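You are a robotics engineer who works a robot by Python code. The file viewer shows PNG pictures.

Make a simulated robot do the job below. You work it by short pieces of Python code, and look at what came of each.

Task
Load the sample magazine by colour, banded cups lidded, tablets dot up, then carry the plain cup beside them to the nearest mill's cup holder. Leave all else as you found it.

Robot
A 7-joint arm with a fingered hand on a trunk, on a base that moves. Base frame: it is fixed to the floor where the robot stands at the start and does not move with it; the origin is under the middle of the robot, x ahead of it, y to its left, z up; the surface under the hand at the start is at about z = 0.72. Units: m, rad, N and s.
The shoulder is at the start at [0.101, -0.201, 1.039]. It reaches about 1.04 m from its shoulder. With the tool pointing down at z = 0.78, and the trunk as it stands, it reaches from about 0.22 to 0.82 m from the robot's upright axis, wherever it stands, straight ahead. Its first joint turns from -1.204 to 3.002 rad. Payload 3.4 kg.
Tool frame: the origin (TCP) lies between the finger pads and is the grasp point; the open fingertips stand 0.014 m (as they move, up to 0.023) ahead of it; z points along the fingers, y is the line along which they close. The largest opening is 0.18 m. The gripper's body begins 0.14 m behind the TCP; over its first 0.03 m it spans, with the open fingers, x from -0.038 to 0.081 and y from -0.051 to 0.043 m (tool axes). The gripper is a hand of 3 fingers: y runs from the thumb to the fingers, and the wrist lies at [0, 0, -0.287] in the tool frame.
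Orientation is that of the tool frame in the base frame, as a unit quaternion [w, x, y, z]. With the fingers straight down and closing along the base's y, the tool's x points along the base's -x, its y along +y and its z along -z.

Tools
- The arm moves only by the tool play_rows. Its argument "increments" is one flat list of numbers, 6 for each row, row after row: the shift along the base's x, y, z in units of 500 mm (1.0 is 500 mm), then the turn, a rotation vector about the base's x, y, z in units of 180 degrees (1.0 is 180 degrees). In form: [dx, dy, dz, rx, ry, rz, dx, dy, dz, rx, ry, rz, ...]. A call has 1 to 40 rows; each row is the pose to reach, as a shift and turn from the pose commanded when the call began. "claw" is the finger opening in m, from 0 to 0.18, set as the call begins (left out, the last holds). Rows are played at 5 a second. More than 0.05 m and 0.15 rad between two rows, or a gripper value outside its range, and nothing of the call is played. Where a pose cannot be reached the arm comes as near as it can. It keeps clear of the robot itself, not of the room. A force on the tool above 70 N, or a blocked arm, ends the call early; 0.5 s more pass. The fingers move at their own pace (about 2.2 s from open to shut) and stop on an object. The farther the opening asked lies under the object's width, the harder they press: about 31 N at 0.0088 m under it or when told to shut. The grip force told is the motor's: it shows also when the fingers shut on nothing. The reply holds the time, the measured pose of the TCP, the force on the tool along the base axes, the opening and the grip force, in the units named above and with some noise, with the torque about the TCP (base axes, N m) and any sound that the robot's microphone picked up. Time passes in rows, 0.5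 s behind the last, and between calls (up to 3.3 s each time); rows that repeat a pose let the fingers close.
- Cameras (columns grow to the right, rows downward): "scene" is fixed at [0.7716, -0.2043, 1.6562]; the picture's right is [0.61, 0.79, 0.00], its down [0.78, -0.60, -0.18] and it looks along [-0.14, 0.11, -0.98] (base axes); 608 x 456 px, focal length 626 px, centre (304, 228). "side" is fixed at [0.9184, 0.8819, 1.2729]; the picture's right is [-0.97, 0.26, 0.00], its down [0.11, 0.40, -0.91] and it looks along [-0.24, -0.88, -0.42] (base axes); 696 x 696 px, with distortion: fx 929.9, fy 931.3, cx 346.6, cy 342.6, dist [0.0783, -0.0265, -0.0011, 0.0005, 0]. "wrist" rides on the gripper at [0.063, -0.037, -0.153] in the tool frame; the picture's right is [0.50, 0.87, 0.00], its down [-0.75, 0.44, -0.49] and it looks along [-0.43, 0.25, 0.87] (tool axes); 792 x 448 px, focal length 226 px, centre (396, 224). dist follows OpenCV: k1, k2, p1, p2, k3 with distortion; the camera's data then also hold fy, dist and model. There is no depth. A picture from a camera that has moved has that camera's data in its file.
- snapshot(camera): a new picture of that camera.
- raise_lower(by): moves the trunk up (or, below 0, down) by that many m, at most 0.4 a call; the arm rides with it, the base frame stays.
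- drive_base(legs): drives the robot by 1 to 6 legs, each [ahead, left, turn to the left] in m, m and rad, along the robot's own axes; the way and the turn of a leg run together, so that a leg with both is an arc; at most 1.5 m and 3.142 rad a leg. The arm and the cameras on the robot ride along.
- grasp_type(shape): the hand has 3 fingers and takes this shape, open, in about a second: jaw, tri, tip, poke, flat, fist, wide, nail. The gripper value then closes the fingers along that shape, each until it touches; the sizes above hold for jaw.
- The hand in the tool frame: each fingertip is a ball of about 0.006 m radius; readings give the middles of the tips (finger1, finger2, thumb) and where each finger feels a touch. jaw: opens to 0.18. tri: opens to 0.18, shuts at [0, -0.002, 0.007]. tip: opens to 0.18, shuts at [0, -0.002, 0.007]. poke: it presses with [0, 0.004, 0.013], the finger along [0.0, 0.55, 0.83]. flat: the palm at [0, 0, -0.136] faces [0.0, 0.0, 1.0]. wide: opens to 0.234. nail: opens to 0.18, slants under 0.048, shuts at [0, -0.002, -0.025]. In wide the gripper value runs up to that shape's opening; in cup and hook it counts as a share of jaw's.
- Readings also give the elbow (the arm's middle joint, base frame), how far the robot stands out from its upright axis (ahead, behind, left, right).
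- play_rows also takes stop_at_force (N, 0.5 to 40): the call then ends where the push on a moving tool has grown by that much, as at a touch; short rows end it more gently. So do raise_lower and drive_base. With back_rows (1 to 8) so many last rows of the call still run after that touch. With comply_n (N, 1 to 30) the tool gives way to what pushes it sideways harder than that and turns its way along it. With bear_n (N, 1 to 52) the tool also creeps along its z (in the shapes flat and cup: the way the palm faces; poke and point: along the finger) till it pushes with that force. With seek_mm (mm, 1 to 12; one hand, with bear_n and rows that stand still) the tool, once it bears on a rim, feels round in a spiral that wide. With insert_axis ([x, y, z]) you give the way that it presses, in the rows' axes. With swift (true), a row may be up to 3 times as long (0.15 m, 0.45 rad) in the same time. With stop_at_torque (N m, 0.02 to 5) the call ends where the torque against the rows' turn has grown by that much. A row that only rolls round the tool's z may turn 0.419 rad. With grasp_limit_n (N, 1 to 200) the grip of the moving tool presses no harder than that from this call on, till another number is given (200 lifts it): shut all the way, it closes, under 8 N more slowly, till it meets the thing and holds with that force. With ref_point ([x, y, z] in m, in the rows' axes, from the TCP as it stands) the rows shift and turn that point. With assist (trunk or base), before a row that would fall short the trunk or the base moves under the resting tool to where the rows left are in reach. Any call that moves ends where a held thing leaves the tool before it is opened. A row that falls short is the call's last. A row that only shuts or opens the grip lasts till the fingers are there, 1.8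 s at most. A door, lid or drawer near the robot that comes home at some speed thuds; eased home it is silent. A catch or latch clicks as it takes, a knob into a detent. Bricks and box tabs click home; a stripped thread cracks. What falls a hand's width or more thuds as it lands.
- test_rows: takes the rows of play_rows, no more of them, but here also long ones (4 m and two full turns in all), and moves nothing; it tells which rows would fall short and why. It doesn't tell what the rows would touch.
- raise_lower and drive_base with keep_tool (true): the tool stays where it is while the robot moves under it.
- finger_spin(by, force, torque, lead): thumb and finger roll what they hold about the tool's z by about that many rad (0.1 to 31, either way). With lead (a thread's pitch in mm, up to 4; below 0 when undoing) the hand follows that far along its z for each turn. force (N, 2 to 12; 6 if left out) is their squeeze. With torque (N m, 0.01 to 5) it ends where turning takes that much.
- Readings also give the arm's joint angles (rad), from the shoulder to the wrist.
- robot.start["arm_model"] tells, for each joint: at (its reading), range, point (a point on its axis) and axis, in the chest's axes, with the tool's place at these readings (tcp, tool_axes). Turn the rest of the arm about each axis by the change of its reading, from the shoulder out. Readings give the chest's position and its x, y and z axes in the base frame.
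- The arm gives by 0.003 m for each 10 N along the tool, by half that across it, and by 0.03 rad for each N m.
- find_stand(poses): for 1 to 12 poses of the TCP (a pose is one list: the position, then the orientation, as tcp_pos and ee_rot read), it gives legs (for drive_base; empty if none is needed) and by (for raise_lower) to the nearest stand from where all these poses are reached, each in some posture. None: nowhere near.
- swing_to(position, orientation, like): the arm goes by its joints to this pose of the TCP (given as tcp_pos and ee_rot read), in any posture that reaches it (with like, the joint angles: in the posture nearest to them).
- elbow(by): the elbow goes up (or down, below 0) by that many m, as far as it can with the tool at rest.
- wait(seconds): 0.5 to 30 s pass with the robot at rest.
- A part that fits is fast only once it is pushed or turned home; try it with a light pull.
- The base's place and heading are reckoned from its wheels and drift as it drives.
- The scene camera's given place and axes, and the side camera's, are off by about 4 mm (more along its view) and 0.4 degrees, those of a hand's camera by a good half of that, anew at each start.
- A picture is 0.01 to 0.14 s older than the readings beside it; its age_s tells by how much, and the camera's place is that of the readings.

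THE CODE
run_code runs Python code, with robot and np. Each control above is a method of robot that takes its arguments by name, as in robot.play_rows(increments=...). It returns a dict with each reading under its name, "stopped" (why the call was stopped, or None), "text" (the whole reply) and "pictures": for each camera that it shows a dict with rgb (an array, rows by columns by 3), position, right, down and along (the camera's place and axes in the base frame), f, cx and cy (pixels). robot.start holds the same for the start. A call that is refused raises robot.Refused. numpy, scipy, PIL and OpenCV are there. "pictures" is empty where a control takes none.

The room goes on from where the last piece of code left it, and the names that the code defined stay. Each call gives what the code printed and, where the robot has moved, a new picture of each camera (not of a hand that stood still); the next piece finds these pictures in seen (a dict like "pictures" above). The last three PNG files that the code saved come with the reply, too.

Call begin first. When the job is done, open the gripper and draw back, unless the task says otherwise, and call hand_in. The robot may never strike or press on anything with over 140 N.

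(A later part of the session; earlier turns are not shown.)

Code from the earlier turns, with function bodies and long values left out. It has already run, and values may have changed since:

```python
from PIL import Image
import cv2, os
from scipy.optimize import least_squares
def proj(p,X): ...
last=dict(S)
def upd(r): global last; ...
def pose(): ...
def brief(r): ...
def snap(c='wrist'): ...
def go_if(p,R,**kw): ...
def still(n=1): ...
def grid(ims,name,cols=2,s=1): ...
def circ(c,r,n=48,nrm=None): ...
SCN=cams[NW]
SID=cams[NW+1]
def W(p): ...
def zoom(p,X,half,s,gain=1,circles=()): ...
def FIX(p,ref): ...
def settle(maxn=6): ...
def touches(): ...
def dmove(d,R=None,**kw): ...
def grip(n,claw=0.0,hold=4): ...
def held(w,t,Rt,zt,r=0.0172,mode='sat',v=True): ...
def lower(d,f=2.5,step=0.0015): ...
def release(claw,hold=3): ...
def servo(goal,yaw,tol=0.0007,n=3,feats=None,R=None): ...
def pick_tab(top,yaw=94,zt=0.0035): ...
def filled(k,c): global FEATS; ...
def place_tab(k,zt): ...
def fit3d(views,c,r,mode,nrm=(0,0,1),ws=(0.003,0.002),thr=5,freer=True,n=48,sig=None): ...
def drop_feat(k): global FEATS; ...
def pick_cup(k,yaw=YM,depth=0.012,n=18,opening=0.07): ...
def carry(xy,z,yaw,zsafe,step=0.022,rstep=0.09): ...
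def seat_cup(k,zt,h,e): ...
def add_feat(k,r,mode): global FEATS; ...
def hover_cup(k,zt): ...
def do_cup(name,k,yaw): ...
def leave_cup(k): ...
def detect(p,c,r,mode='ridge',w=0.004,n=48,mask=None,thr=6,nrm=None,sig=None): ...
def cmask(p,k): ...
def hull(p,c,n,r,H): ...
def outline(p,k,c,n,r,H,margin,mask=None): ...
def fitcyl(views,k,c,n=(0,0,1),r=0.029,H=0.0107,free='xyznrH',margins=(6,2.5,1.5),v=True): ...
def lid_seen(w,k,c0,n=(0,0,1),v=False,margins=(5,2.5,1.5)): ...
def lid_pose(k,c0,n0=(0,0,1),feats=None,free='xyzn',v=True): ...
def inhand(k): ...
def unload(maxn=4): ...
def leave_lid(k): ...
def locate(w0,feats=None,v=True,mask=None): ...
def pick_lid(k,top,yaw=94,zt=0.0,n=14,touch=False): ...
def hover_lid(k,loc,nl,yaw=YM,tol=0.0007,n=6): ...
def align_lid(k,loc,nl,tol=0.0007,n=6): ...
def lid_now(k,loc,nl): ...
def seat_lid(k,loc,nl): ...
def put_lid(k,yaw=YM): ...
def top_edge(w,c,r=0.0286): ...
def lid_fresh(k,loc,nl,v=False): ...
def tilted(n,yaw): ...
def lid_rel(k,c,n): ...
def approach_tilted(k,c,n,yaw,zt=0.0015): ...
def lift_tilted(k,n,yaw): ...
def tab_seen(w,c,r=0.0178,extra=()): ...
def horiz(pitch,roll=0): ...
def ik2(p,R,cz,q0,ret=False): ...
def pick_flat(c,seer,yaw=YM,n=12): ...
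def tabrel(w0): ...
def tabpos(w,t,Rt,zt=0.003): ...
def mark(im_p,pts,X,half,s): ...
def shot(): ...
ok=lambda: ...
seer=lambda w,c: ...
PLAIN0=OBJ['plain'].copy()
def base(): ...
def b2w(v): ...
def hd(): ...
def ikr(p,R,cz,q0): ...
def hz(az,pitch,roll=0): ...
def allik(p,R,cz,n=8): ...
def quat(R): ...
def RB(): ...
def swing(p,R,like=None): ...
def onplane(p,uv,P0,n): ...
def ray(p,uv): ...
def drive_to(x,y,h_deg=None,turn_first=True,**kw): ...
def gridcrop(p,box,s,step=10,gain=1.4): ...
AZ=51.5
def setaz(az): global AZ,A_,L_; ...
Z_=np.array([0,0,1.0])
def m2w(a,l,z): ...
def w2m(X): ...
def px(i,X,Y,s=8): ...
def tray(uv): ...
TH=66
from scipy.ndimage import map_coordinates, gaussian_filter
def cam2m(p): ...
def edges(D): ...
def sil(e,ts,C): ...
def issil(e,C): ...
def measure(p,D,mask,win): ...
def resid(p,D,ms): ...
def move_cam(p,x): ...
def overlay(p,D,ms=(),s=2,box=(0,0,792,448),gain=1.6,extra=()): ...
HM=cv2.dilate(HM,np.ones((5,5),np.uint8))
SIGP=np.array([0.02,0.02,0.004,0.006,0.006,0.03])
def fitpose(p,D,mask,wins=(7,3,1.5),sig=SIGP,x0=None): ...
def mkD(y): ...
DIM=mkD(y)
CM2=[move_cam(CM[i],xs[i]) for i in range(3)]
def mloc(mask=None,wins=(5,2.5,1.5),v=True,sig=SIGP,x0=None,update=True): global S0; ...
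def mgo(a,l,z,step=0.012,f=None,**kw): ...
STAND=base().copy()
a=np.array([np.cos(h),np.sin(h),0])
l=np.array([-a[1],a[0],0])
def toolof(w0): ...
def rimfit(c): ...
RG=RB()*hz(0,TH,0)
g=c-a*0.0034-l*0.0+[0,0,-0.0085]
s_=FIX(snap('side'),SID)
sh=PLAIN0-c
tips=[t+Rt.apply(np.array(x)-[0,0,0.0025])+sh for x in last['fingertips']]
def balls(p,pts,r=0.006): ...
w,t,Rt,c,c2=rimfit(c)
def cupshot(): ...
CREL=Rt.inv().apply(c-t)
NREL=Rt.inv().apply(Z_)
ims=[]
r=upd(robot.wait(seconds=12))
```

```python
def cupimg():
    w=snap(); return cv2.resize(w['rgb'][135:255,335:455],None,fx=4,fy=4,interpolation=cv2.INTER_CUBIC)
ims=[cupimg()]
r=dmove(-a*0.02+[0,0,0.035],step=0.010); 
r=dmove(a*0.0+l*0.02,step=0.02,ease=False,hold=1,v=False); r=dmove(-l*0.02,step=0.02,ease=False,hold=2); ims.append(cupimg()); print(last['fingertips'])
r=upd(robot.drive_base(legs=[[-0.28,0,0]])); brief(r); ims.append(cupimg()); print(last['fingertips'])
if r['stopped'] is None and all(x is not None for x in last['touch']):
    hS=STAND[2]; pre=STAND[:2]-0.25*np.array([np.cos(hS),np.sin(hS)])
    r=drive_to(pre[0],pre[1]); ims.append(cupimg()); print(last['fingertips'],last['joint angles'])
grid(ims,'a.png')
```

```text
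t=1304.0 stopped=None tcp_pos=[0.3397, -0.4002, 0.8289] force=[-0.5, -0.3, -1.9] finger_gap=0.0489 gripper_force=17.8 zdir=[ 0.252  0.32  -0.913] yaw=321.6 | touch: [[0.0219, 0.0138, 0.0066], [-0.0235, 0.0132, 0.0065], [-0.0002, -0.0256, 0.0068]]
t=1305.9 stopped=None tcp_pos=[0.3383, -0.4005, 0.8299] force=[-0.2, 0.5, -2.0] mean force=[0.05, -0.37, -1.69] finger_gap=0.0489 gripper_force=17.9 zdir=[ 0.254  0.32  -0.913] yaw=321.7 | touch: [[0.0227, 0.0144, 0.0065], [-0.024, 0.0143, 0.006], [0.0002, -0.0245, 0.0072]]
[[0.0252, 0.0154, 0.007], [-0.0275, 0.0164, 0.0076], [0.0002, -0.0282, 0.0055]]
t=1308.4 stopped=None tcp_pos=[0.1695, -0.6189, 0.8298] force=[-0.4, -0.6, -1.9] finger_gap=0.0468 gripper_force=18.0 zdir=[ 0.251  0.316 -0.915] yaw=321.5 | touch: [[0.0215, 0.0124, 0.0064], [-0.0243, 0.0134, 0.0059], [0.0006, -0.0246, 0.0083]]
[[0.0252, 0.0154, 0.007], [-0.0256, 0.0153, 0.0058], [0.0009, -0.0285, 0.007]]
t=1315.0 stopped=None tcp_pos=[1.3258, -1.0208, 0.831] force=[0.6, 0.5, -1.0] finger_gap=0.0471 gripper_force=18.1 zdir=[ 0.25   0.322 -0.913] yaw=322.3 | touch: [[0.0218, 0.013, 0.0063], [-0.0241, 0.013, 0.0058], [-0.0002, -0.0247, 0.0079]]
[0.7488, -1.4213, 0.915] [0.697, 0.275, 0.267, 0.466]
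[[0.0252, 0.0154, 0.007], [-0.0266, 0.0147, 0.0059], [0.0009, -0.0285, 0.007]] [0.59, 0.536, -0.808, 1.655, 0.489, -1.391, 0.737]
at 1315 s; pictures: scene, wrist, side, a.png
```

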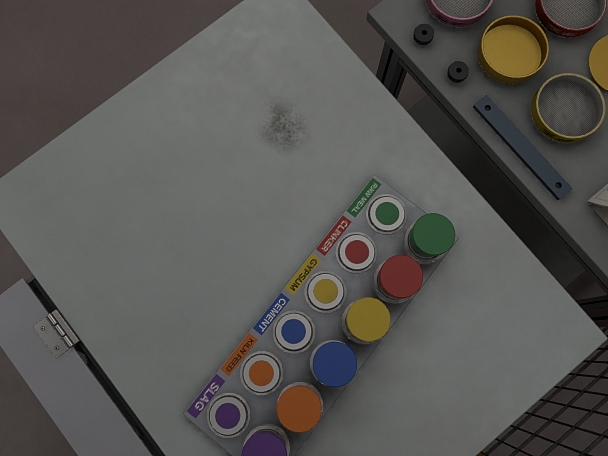

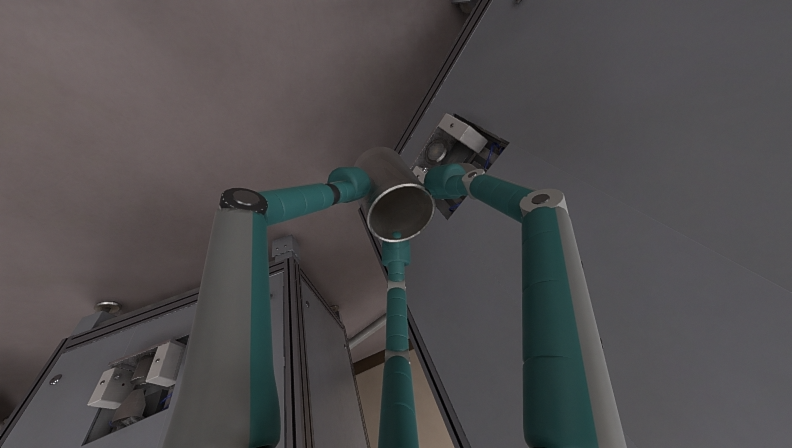

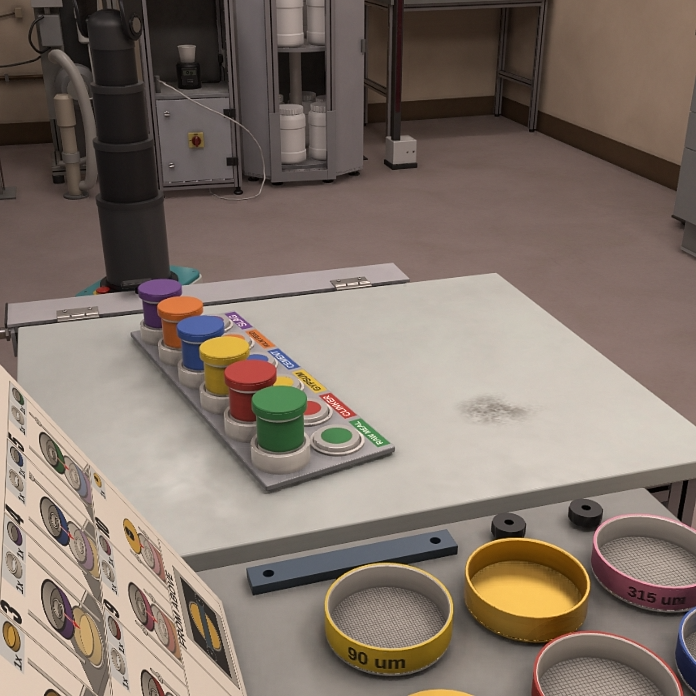

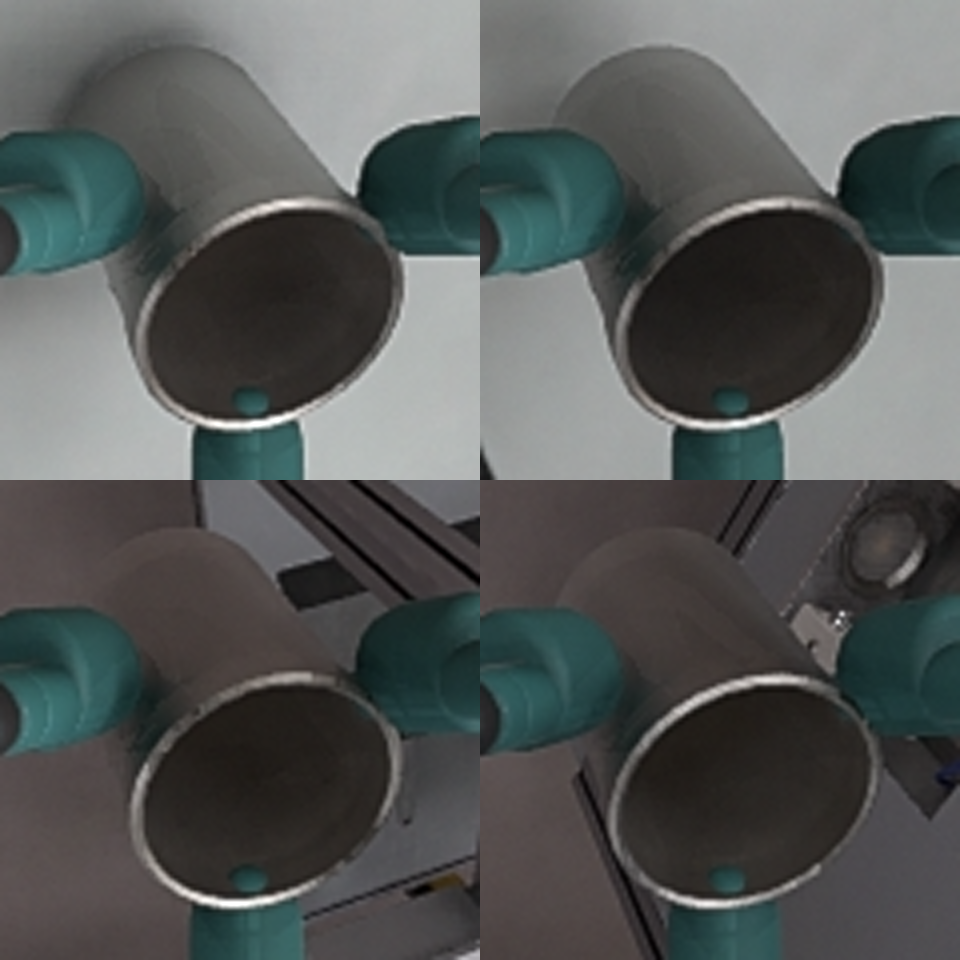

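```python
r=upd(robot.raise_lower(by=-0.32)); brief(r); print(r['chest position'],r['joint angles'],r['stands out'],r['fingertips']); settle()
w=W(snap()); wm=cam2m(w)
Image.fromarray(overlay(wm,DIM,(),s=4,box=(330,90,660,340),gain=1.7)).save('a.png')
```

```text
t=1319.5 stopped=None tcp_pos=[1.3271, -1.0211, 0.5136] force=[0.0, 0.1, -2.6] finger_gap=0.0476 gripper_force=18.1 zdir=[ 0.25   0.326 -0.912] yaw=322.3 | touch: [[0.0219, 0.0134, 0.006], [-0.0237, 0.0145, 0.0059], [0.0004, -0.0241, 0.0079]]
[0.8192, -1.3395, 1.0072] [0.593, 0.45, -0.524, 1.972, 0.284, -1.581, 0.621] [0.697, 0.274, 0.268, 0.436] [[0.0237, 0.0155, 0.0071], [-0.0271, 0.0147, 0.006], [0.0, -0.0268, 0.0052]]
at 1320 s; pictures: scene, wrist, side, a.png
```

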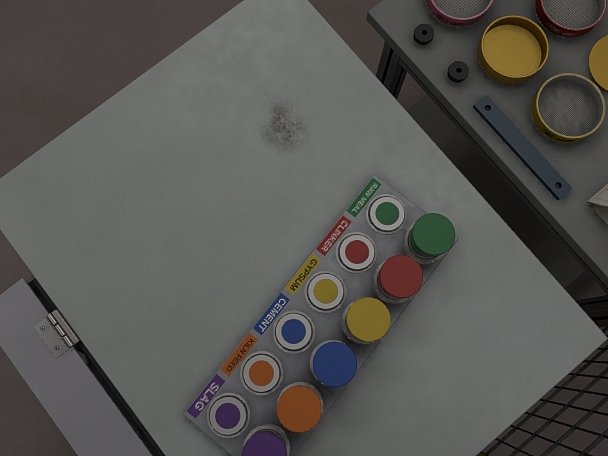

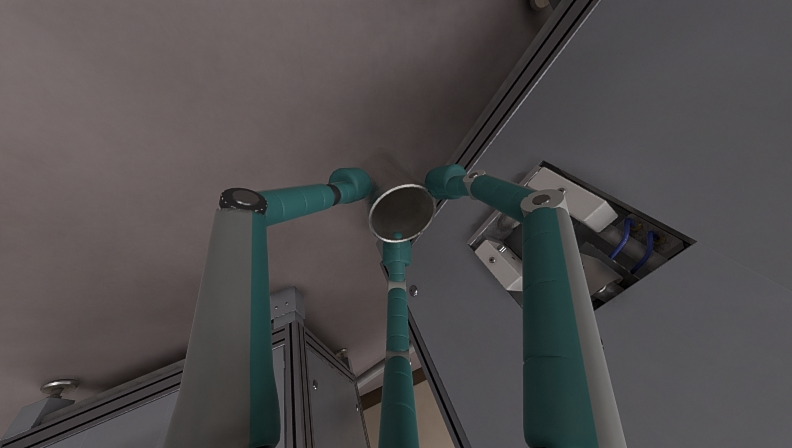

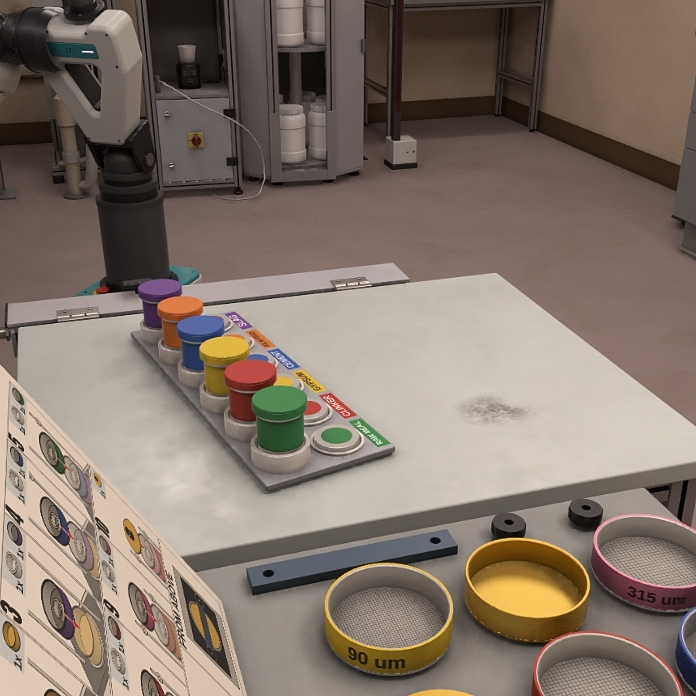

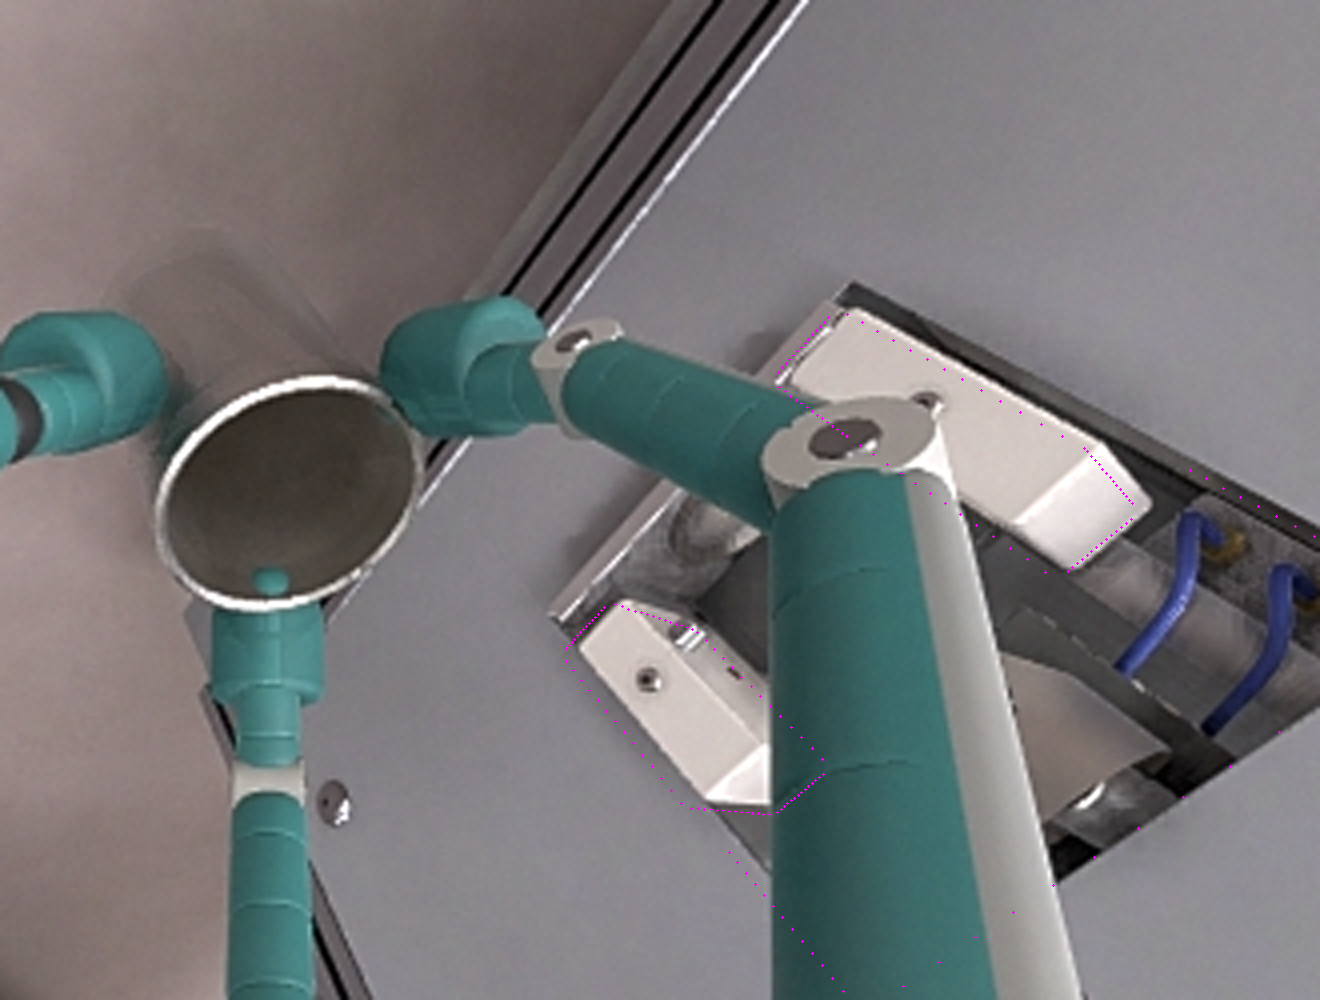

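```python
HMC=HM.copy()
cv2.fillPoly(HMC,[np.array([(350,160),(360,146),(378,142),(396,148),(432,188),(440,205),(432,228),(410,246),(385,246),(366,228),(358,200)],np.int32)],1); HMC=cv2.dilate(HMC,np.ones((3,3),np.uint8))
q,t,Rt,ms=mloc(HMC,wins=(8,4,2,1.5))
p,R=pose(); g=p-A_*0.075; g[2]=0.487
r=go_if(g,hz(AZ,TH,0),step=0.012); print(last['joint angles'])
b=m2w(-0.76,0.195,0); r=drive_to(b[0],b[1]); settle(); print(last['fingertips'])
q,t,Rt,ms=mloc(HMC,wins=(8,4,2,1.5))
Image.fromarray(overlay(q,DIM,ms,s=3,box=(300,80,792,400),gain=1.7)).save('a.png')
```

```text
mloc n 135 res 0.17 x [-11.5  -8.7  -2.7   0.2  -7.9   7.7] tool [-352.8  -13.1  115.6] rot err deg [ 0.01 -0.47  2.27]
t=1323.3 stopped=None tcp_pos=[1.2783, -1.0795, 0.4877] force=[-0.8, -0.3, -2.0] finger_gap=0.0476 gripper_force=18.3 zdir=[ 0.26   0.31  -0.915] yaw=320.3 | touch: [[0.0222, 0.0137, 0.0063], [-0.0231, 0.0133, 0.0057], [0.0008, -0.0246, 0.0072]]
[0.393, 0.476, -0.524, 2.122, 0.175, -1.567, 0.696]
t=1325.3 stopped=None tcp_pos=[1.4324, -0.8589, 0.487] force=[0.9, 0.7, -1.7] finger_gap=0.0476 gripper_force=18.3 zdir=[ 0.257  0.309 -0.916] yaw=320.4 | touch: [[0.0219, 0.0141, 0.0065], [-0.0238, 0.0141, 0.0063], [0.0005, -0.0235, 0.0079]]
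[0.9046, -1.201, 0.914] [0.623, 0.285, 0.268, 0.446]
[[0.025, 0.0157, 0.0073], [-0.0254, 0.0159, 0.0065], [0.0, -0.0268, 0.0052]]
  mloc n 146 res 0.23 x [  4.3  -0.4  -4.4   0.3 -29.7  -8.5] tool [-153.3   11.3   87.8] rot err deg [-0.03 -1.53 -0.18]
at 1326 s; pictures: scene, wrist, side, a.png
```

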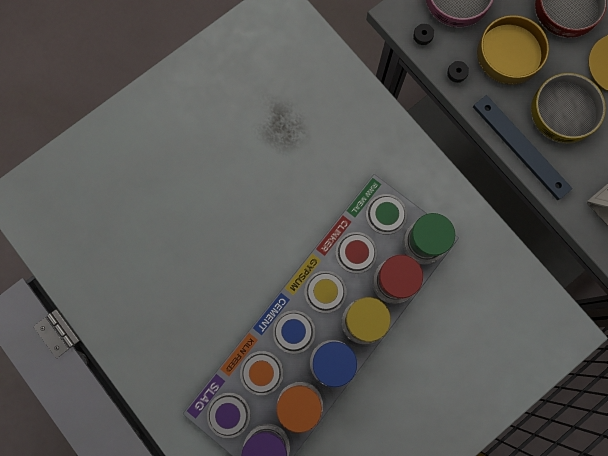

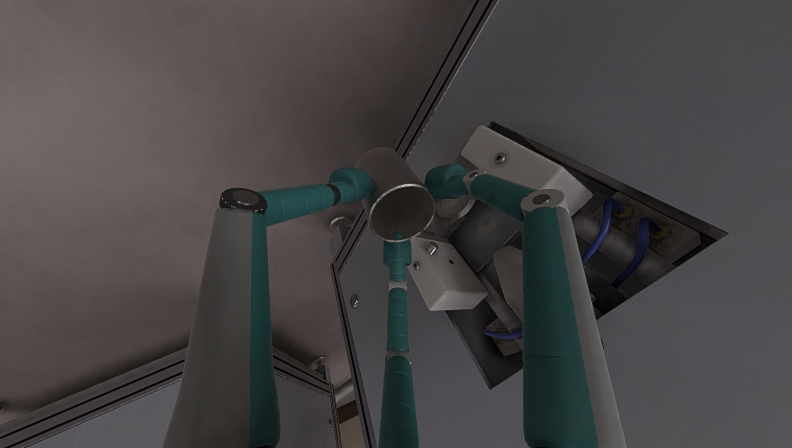

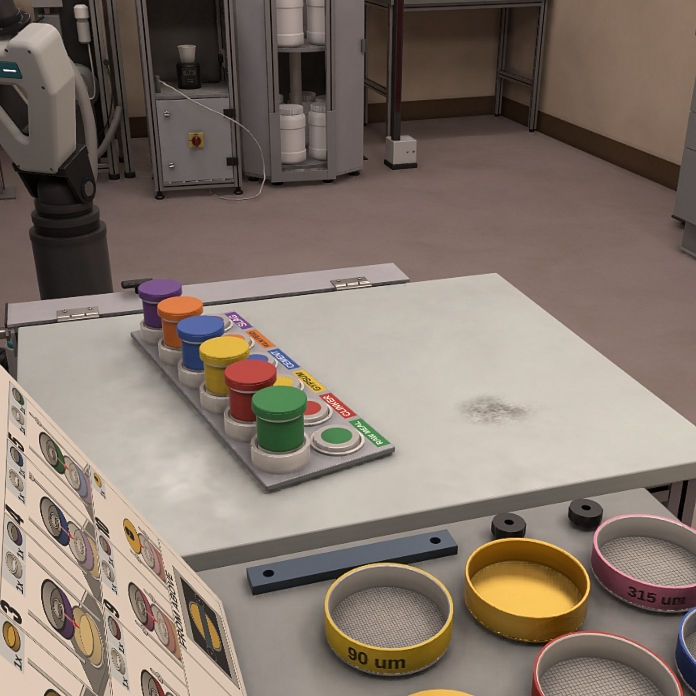

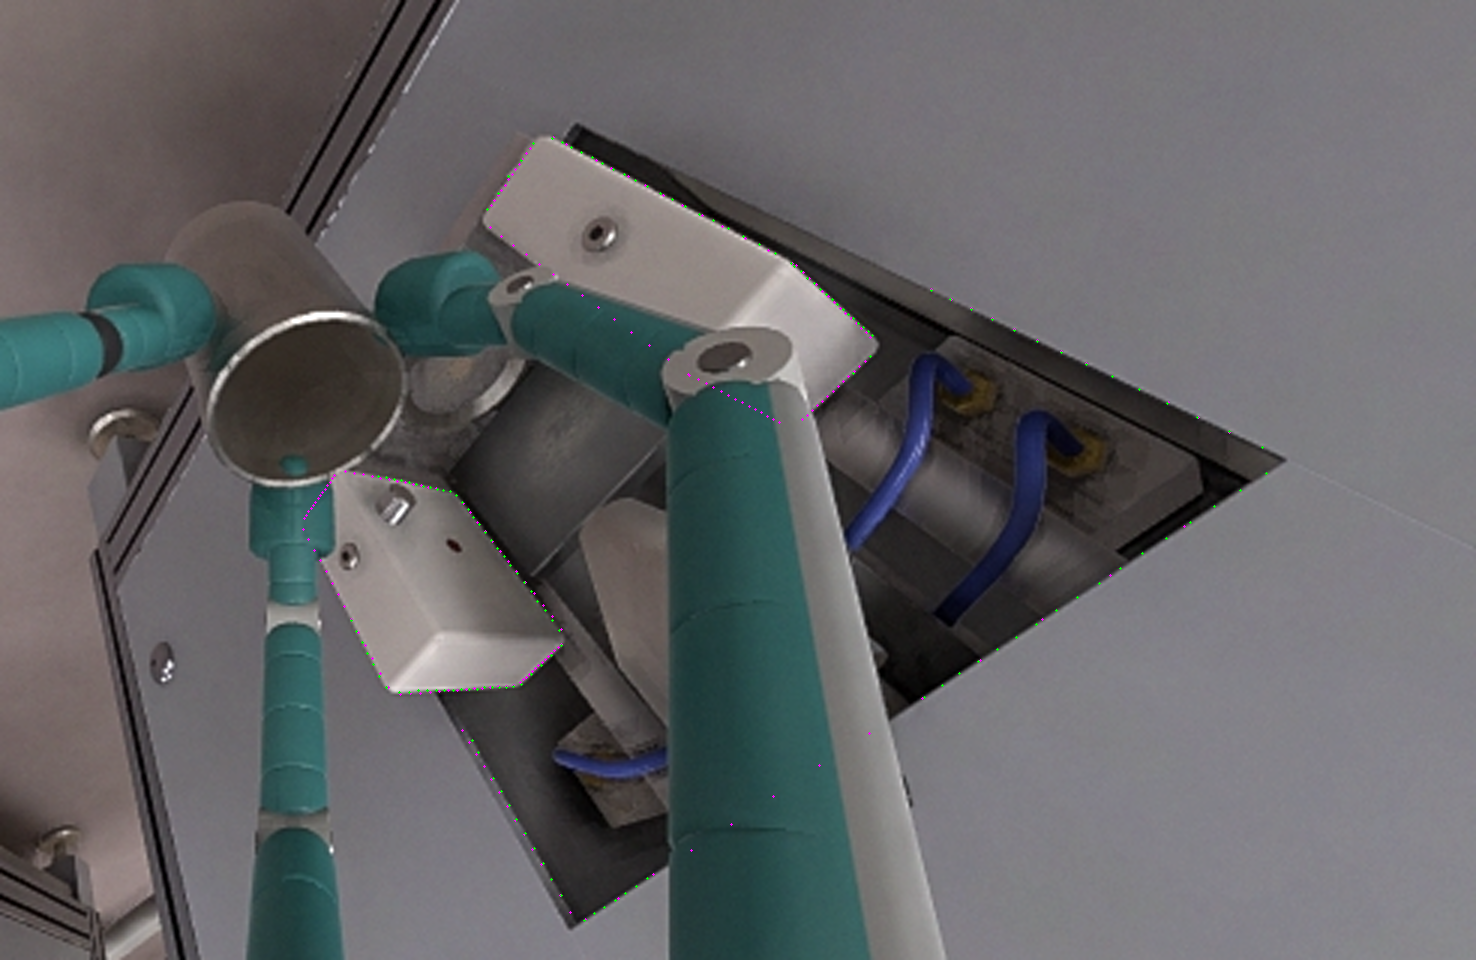

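```python
still(2); print(last['chest axes'],last['chest position'],last['mean force'])
for sg_ in (SIGP,np.array([0.02,0.02,0.004,0.002,0.001,0.03])):
    q,t,Rt,ms=mloc(HMC,wins=(8,4,2,1.5),sig=sg_,update=False)
    rs=resid(q,DIM,ms); print('   rms',np.sqrt(np.mean(np.minimum(rs**2,1))))
    if sg_ is SIGP: qa=q
# far lines: lower frame of the panel, as measured from the earlier views
def linez(p,uvs,A0): return [np.round(onplane(p,uv,np.array([A0,0,0]),np.array([1.0,0,0])),3) for uv in uvs]
print('old',linez(CM2[0],[(250,270.2),(540,270.8)],0.0078))
Image.fromarray(overlay(qa,DIM,(),s=2,gain=1.7,extra=[np.c_[np.full(60,0.0078),np.linspace(-0.3,0.5,60),np.full(60,linez(CM2[0],[(396,270.5)],0.0078)[0][2])]])).save('a.png')
Image.fromarray(overlay(q,DIM,(),s=2,gain=1.7,extra=[np.c_[np.full(60,0.0078),np.linspace(-0.3,0.5,60),np.full(60,linez(CM2[0],[(396,270.5)],0.0078)[0][2])]])).save('b.png')
```

```text
[[0.5731, 0.7451, -0.3412], [-0.7918, 0.6107, 0.0038], [0.2112, 0.268, 0.94]] [0.9716, -1.1229, 1.0077] [0.02, -0.06, -1.99]
  mloc n 146 res 0.22 x [ -3.7   0.1  -2.9   0.2 -30.1  -0.3] tool [-153.2   11.4   87.7] rot err deg [-0.03 -1.55 -0.19]
   rms 0.3692051411608929
  mloc n 147 res 0.22 x [ -2.   -0.1  -0.   -0.1 -18.6   0.7] tool [-152.9   11.3   89.5] rot err deg [-0.05 -0.89 -0.14]
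   rms 0.403411534165584
old [array([ 0.008,  0.321, -0.179]), array([ 0.008, -0.306, -0.167])]
at 1327 s; pictures: scene, wrist, side, a.png, b.png
```

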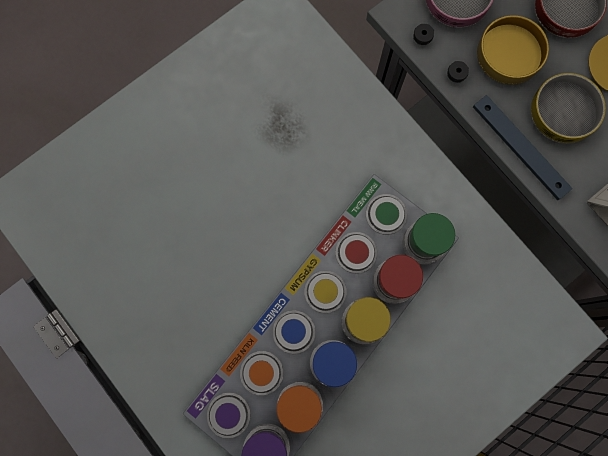

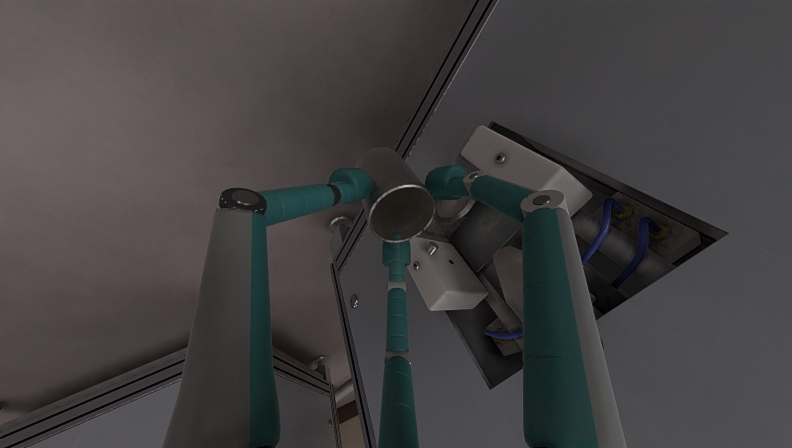

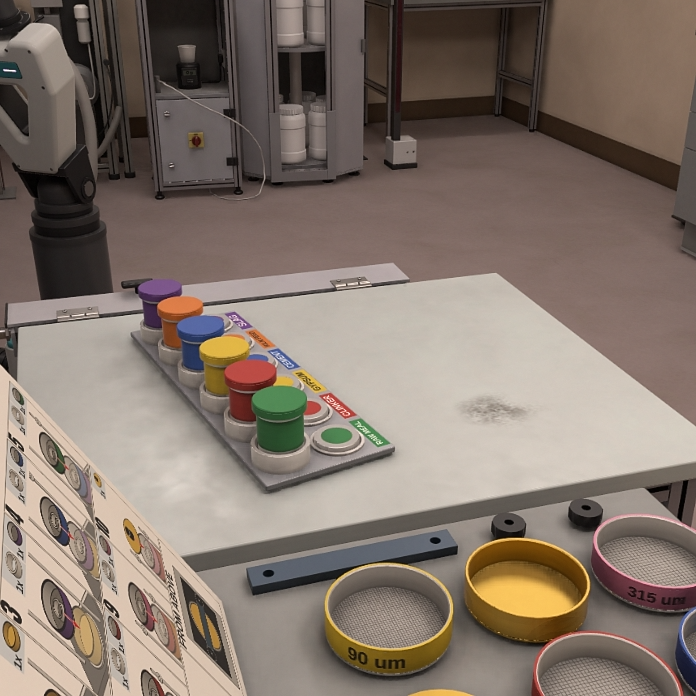

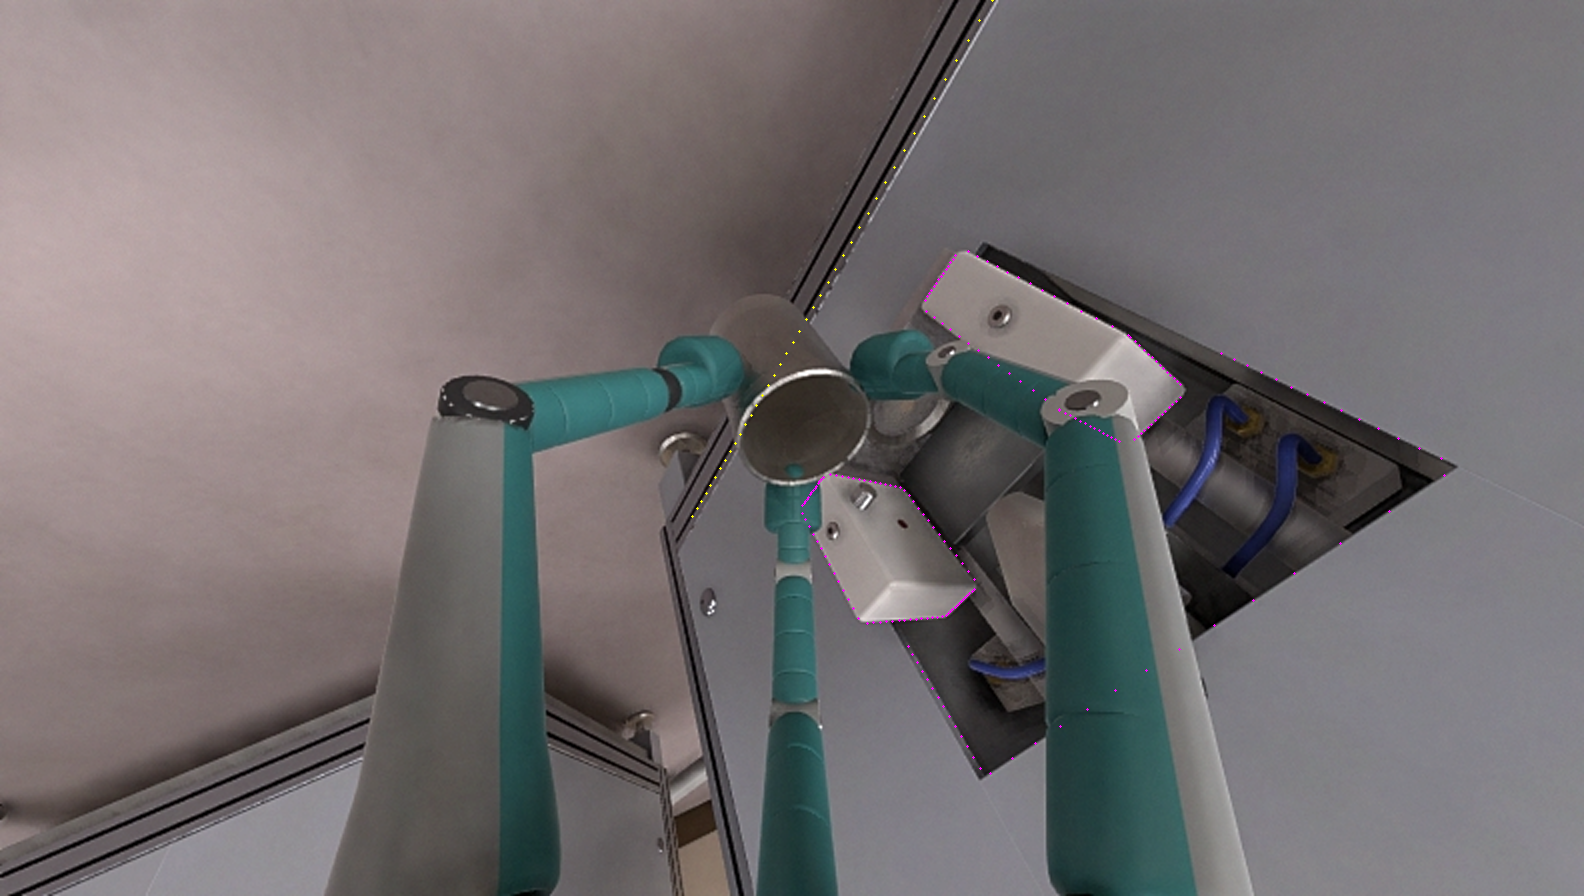

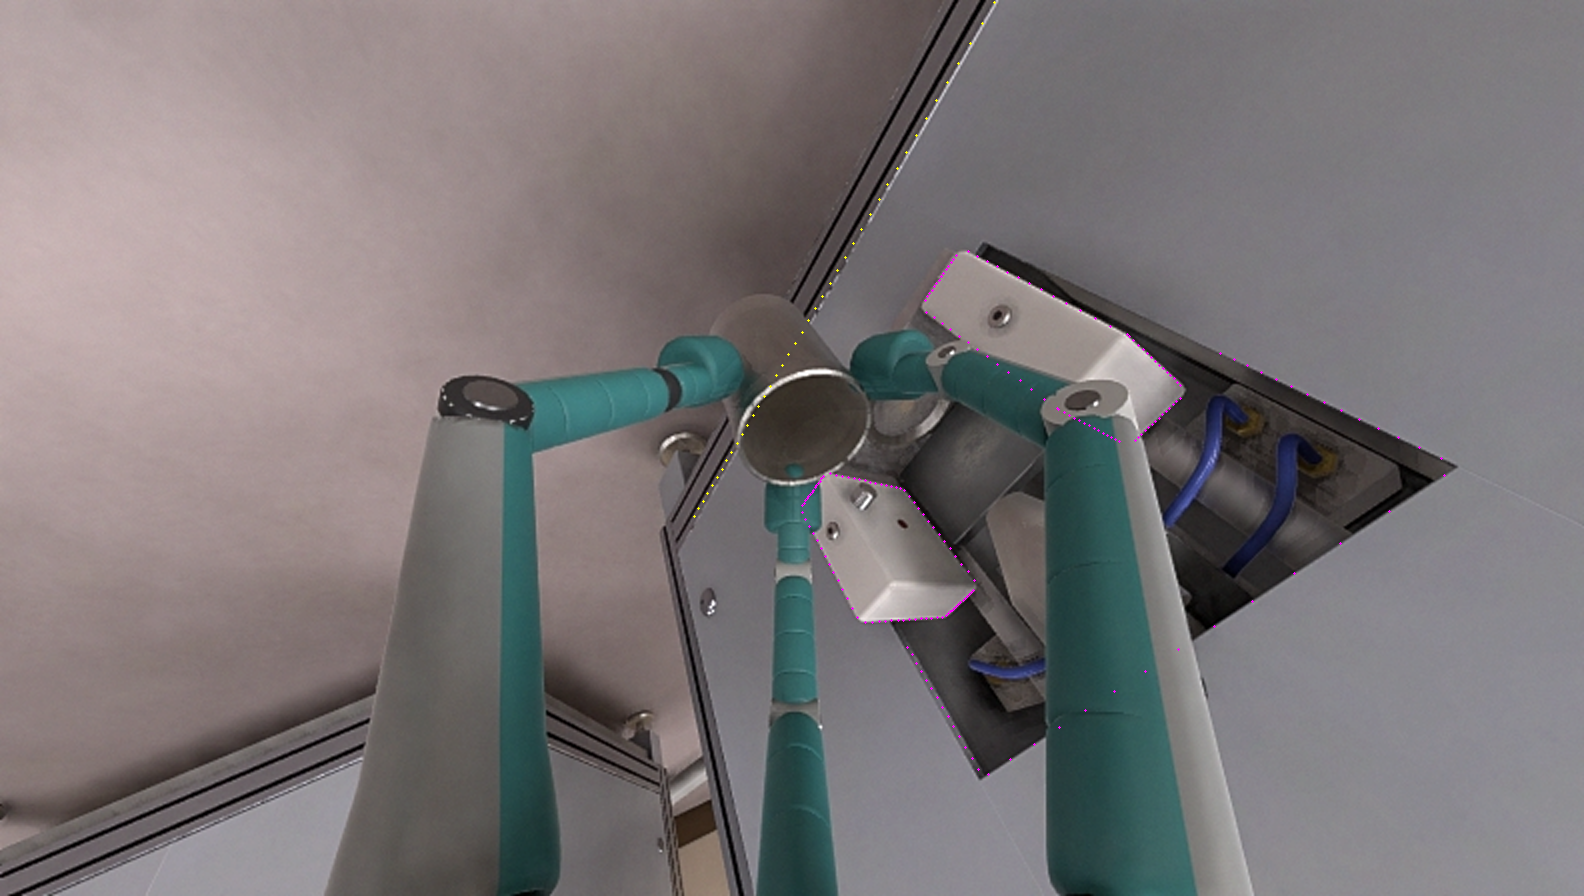

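```python
SG2=np.array([0.01,0.01,0.004,0.002,0.0015,0.015])
q,t,Rt,ms=mloc(HMC,sig=SG2)
BOT=hz(0,TH,0).inv().apply([0.0045,-0.001,-0.0625]); NAX=hz(0,TH,0).inv().apply(Z_)
def cupov(q,t,Rt,s=7,box=(325,120,445,250),gain=2.4):
    b=t+Rt.apply(BOT); n=Rt.apply(NAX); print('  cup bottom',np.round(b*1e3,1))
    return overlay(q,DIM,(),s=s,box=box,gain=gain,extra=[circ(b,0.025,40,n),circ(b+n*0.0715,0.0248,40,n),circ(np.array([0,0,0.006]),0.034,70,None)])
ims=[]
for a_,f in ((-0.10,None),(-0.06,3)):
    r=mgo(a_,0,0.079,step=0.009 if f is None else 0.004,f=f); q,t,Rt,ms=mloc(HMC,sig=SG2); ims.append(cupov(q,t,Rt,s=6))
    if r['stopped']: break
print(last['joint angles'],last['fingertips'])
grid(ims,'a.png')
```

```text
mloc n 147 res 0.22 x [ -2.4  -0.1  -0.9   0.  -22.1   0.6] tool [-152.9   11.3   88.9] rot err deg [-0.04 -1.09 -0.14]
t=1329.6 stopped=None tcp_pos=[1.4714, -0.8238, 0.4767] force=[-0.3, -0.5, -1.2] finger_gap=0.048 gripper_force=18.0 zdir=[ 0.261  0.313 -0.913] yaw=320.3 | touch: [[0.0224, 0.0135, 0.0058], [-0.0241, 0.0144, 0.0058], [-0.0001, -0.0238, 0.0068]]
  mloc n 140 res 0.22 x [ 2.1  1.6  1.1  0.2 -7.9 -3.8] tool [-98.3   2.9  81.4] rot err deg [-0.03 -0.6  -0.28]
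  cup bottom [-93.1   1.8  19. ]
t=1333.6 stopped=None tcp_pos=[1.4974, -0.7964, 0.4746] force=[-0.8, 0.0, -2.0] finger_gap=0.0482 gripper_force=18.4 zdir=[ 0.257  0.316 -0.913] yaw=320.9 | touch: [[0.0224, 0.014, 0.0057], [-0.024, 0.0135, 0.0051], [0.0002, -0.0238, 0.0072]]
  mloc n 139 res 0.19 x [-2.2  0.7  1.   1.3 -7.8 -0.2] tool [-61.2   0.3  79.6] rot err deg [ 0.06 -0.46  0.15]
  cup bottom [-56.2  -0.6  17.1]
[0.586, 0.431, -0.52, 1.854, 0.26, -1.48, 0.609] [[0.0252, 0.0153, 0.0067], [-0.0255, 0.0159, 0.0073], [0.0, -0.0268, 0.0052]]
at 1334 s; pictures: scene, wrist, side, a.png
```

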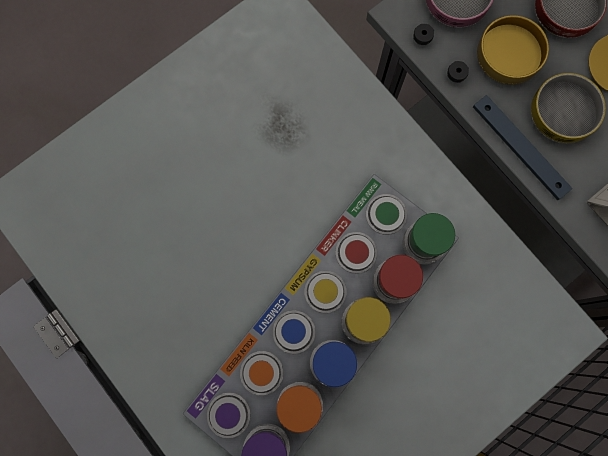

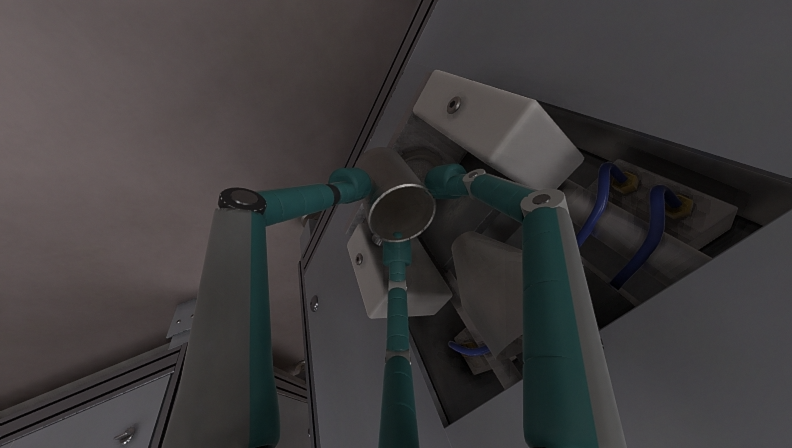

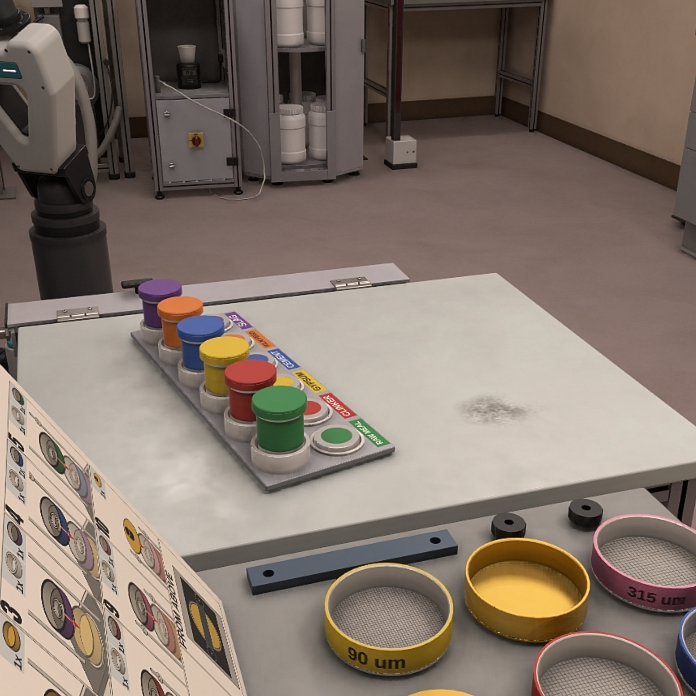

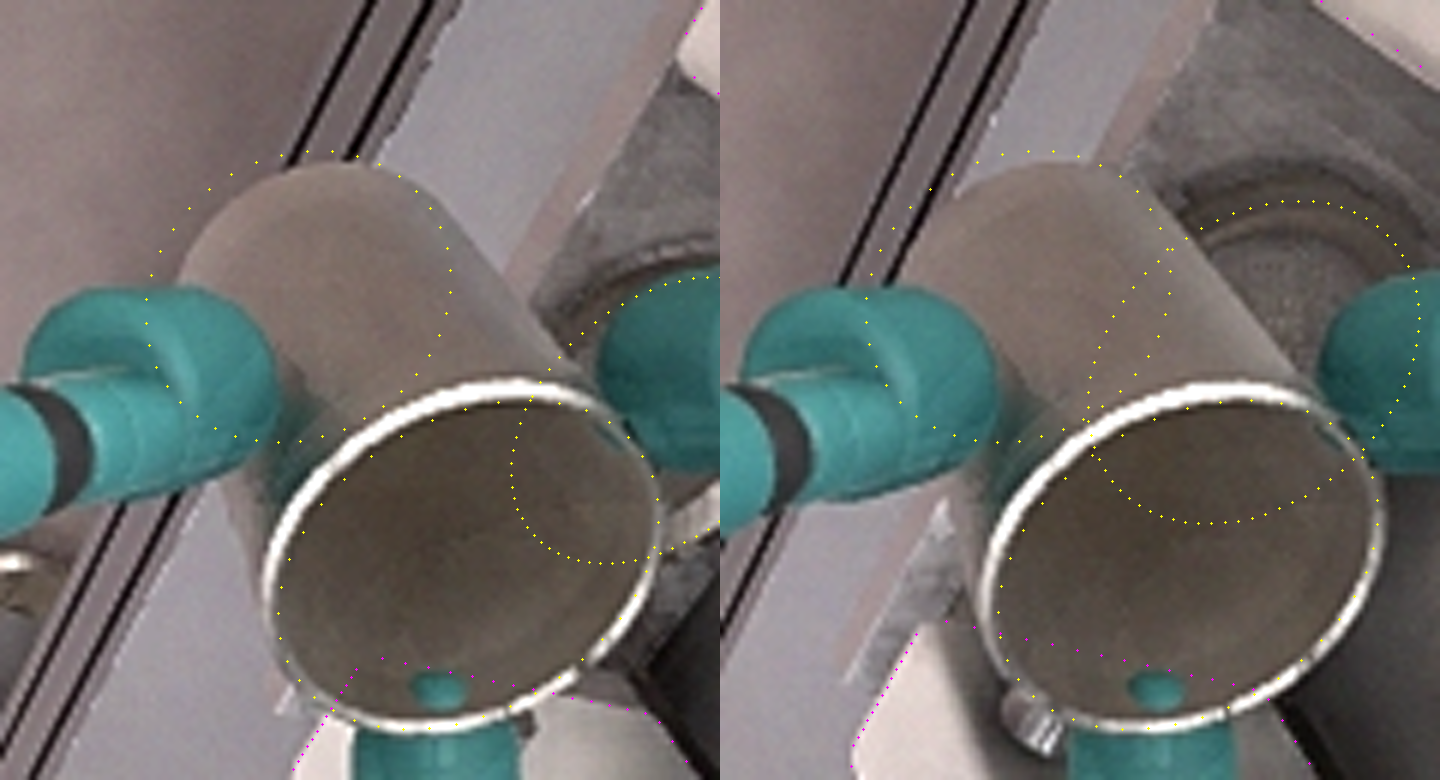

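```python
def incam(q,t,Rt):
    p=dict(q); p['position']=Rt.inv().apply(q['position']-t)
    for k in ('right','down','along'): p[k]=Rt.inv().apply(q[k])
    return p
def ridgepts(p,c,n,r):
    g=gaussian_filter(p['rgb'].astype(float).mean(2),0.5); uv=proj(p,circ(c,r,60,n)); cen=uv.mean(0); out=[]; s=np.arange(-4,4.01,0.25)
    for u in uv:
        d=(u-cen)/np.linalg.norm(u-cen); pts=u+np.outer(s,d); pr=map_coordinates(g,[pts[:,1],pts[:,0]],order=1); j=int(np.argmax(pr))
        if 4<j<len(s)-5 and pr[j]-max(pr[max(0,j-9)],pr[min(len(s)-1,j+9)])>15:
            wv=np.clip(pr[j-4:j+5]-pr[j]+15,0,None); out.append(u+d*(s[j-4:j+5]*wv).sum()/wv.sum())
    return np.array(out)
def dist2curve(P,C):
    d=[]
    for p_ in P:
        i=int(np.argmin(np.linalg.norm(C-p_,axis=1))); tt=C[(i+1)%len(C)]-C[i-1]; tt/=np.linalg.norm(tt); d.append((p_-C[i])@np.array([tt[1],-tt[0]]))
    return np.array(d)
pt=incam(q,t,Rt)
rp=ridgepts(pt,BOT+NAX*0.0735,NAX,0.0248)
bp=np.array([(905,283),(925,235),(960,195),(1000,172),(1050,161),(1100,168),(1130,185)]); bp=np.c_[325+(bp[:,0]-720)/6-0.5,120+bp[:,1]/6-0.5]
R66=hz(0,TH,0)
for rb in (0.024,0.025):
  for rr in (0.0243,0.0248):
    def f(x):
        n=R66.inv().apply([x[3],x[4],1]); n/=np.linalg.norm(n); b=R66.inv().apply(x[:3])
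        return np.r_[dist2curve(rp,proj(pt,circ(b+n*0.0715,rr,300,n))),2*dist2curve(bp,proj(pt,circ(b,rb,300,n)))]
    s=least_squares(f,[0.0045,-0.001,-0.0625,0,0],x_scale=[1e-3]*3+[.02]*2,loss='soft_l1',f_scale=0.4,diff_step=None)
    print(rb,rr,np.round(s.x[:3]*1e3,1),np.round(np.degrees(s.x[3:]),1),len(rp),np.round(np.sqrt(np.mean(s.fun**2)),2))
```

```text
0.024 0.0243 [  7.9   0.6 -59.5] [-6.1  0.4] 29 0.34
0.024 0.0248 [  8.5   0.2 -61.3] [-5.3 -0.1] 29 0.32
0.025 0.0243 [  9.1  -0.3 -59.9] [-6.8  0.9] 29 0.49
0.025 0.0248 [  9.8  -0.7 -61.8] [-6.   0.4] 29 0.45
at 1334 s; pictures: none, as the robot has not moved
```

```python
BOT=R66.inv().apply([0.0083,0.0,-0.061]); NAX=R66.inv().apply([-0.09,0,1]); NAX/=np.linalg.norm(NAX)
TH=68; bo=hz(0,TH,0).apply(BOT); print(bo)
r=mgo(-0.03,0,0.078,step=0.003,f=3,rstep=0.02); q,t,Rt,ms=mloc(HMC,sig=SG2); ims=[cupov(q,t,Rt,s=6)]
if not r['stopped']:
    r=mgo(-bo[0],0,0.077,step=0.0025,f=3); q,t,Rt,ms=mloc(HMC,sig=SG2); ims.append(cupov(q,t,Rt,s=6,gain=2.8))
grid(ims,'a.png')
```

```text
[ 0.0062  0.     -0.0613]
t=1337.0 stopped=None tcp_pos=[1.519, -0.7736, 0.4704] force=[0.7, 0.4, -3.0] finger_gap=0.0483 gripper_force=18.2 zdir=[ 0.236  0.293 -0.926] yaw=320.7 | touch: [[0.0222, 0.0136, 0.0064], [-0.0242, 0.0135, 0.0066], [-0.0003, -0.0242, 0.007]]
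  mloc n 124 res 0.24 x [-0.7 -0.2 -1.7  0.3 -5.3 -0.8] tool [-30.   -0.2  76.2] rot err deg [ 0.29 -0.51 -0.01]
  cup bottom [-23.3   0.1  15. ]
t=1340.3 stopped=None tcp_pos=[1.5303, -0.7539, 0.473] force=[0.4, -1.3, -2.2] finger_gap=0.048 gripper_force=17.4 zdir=[ 0.242  0.285 -0.928] yaw=320.5 | touch: [[0.0218, 0.0131, 0.0061], [-0.0243, 0.0141, 0.0066], [0.0004, -0.0234, 0.0072]]
  mloc n 138 res 0.42 x [ 1.2  0.3 -0.2 -3.8 -5.2 -7. ] tool [-5.9  1.7 78.7] rot err deg [-0.56 -0.21 -0.64]
  cup bottom [ 0.5  1.1 17.5]
at 1341 s; pictures: scene, wrist, side, a.png
```

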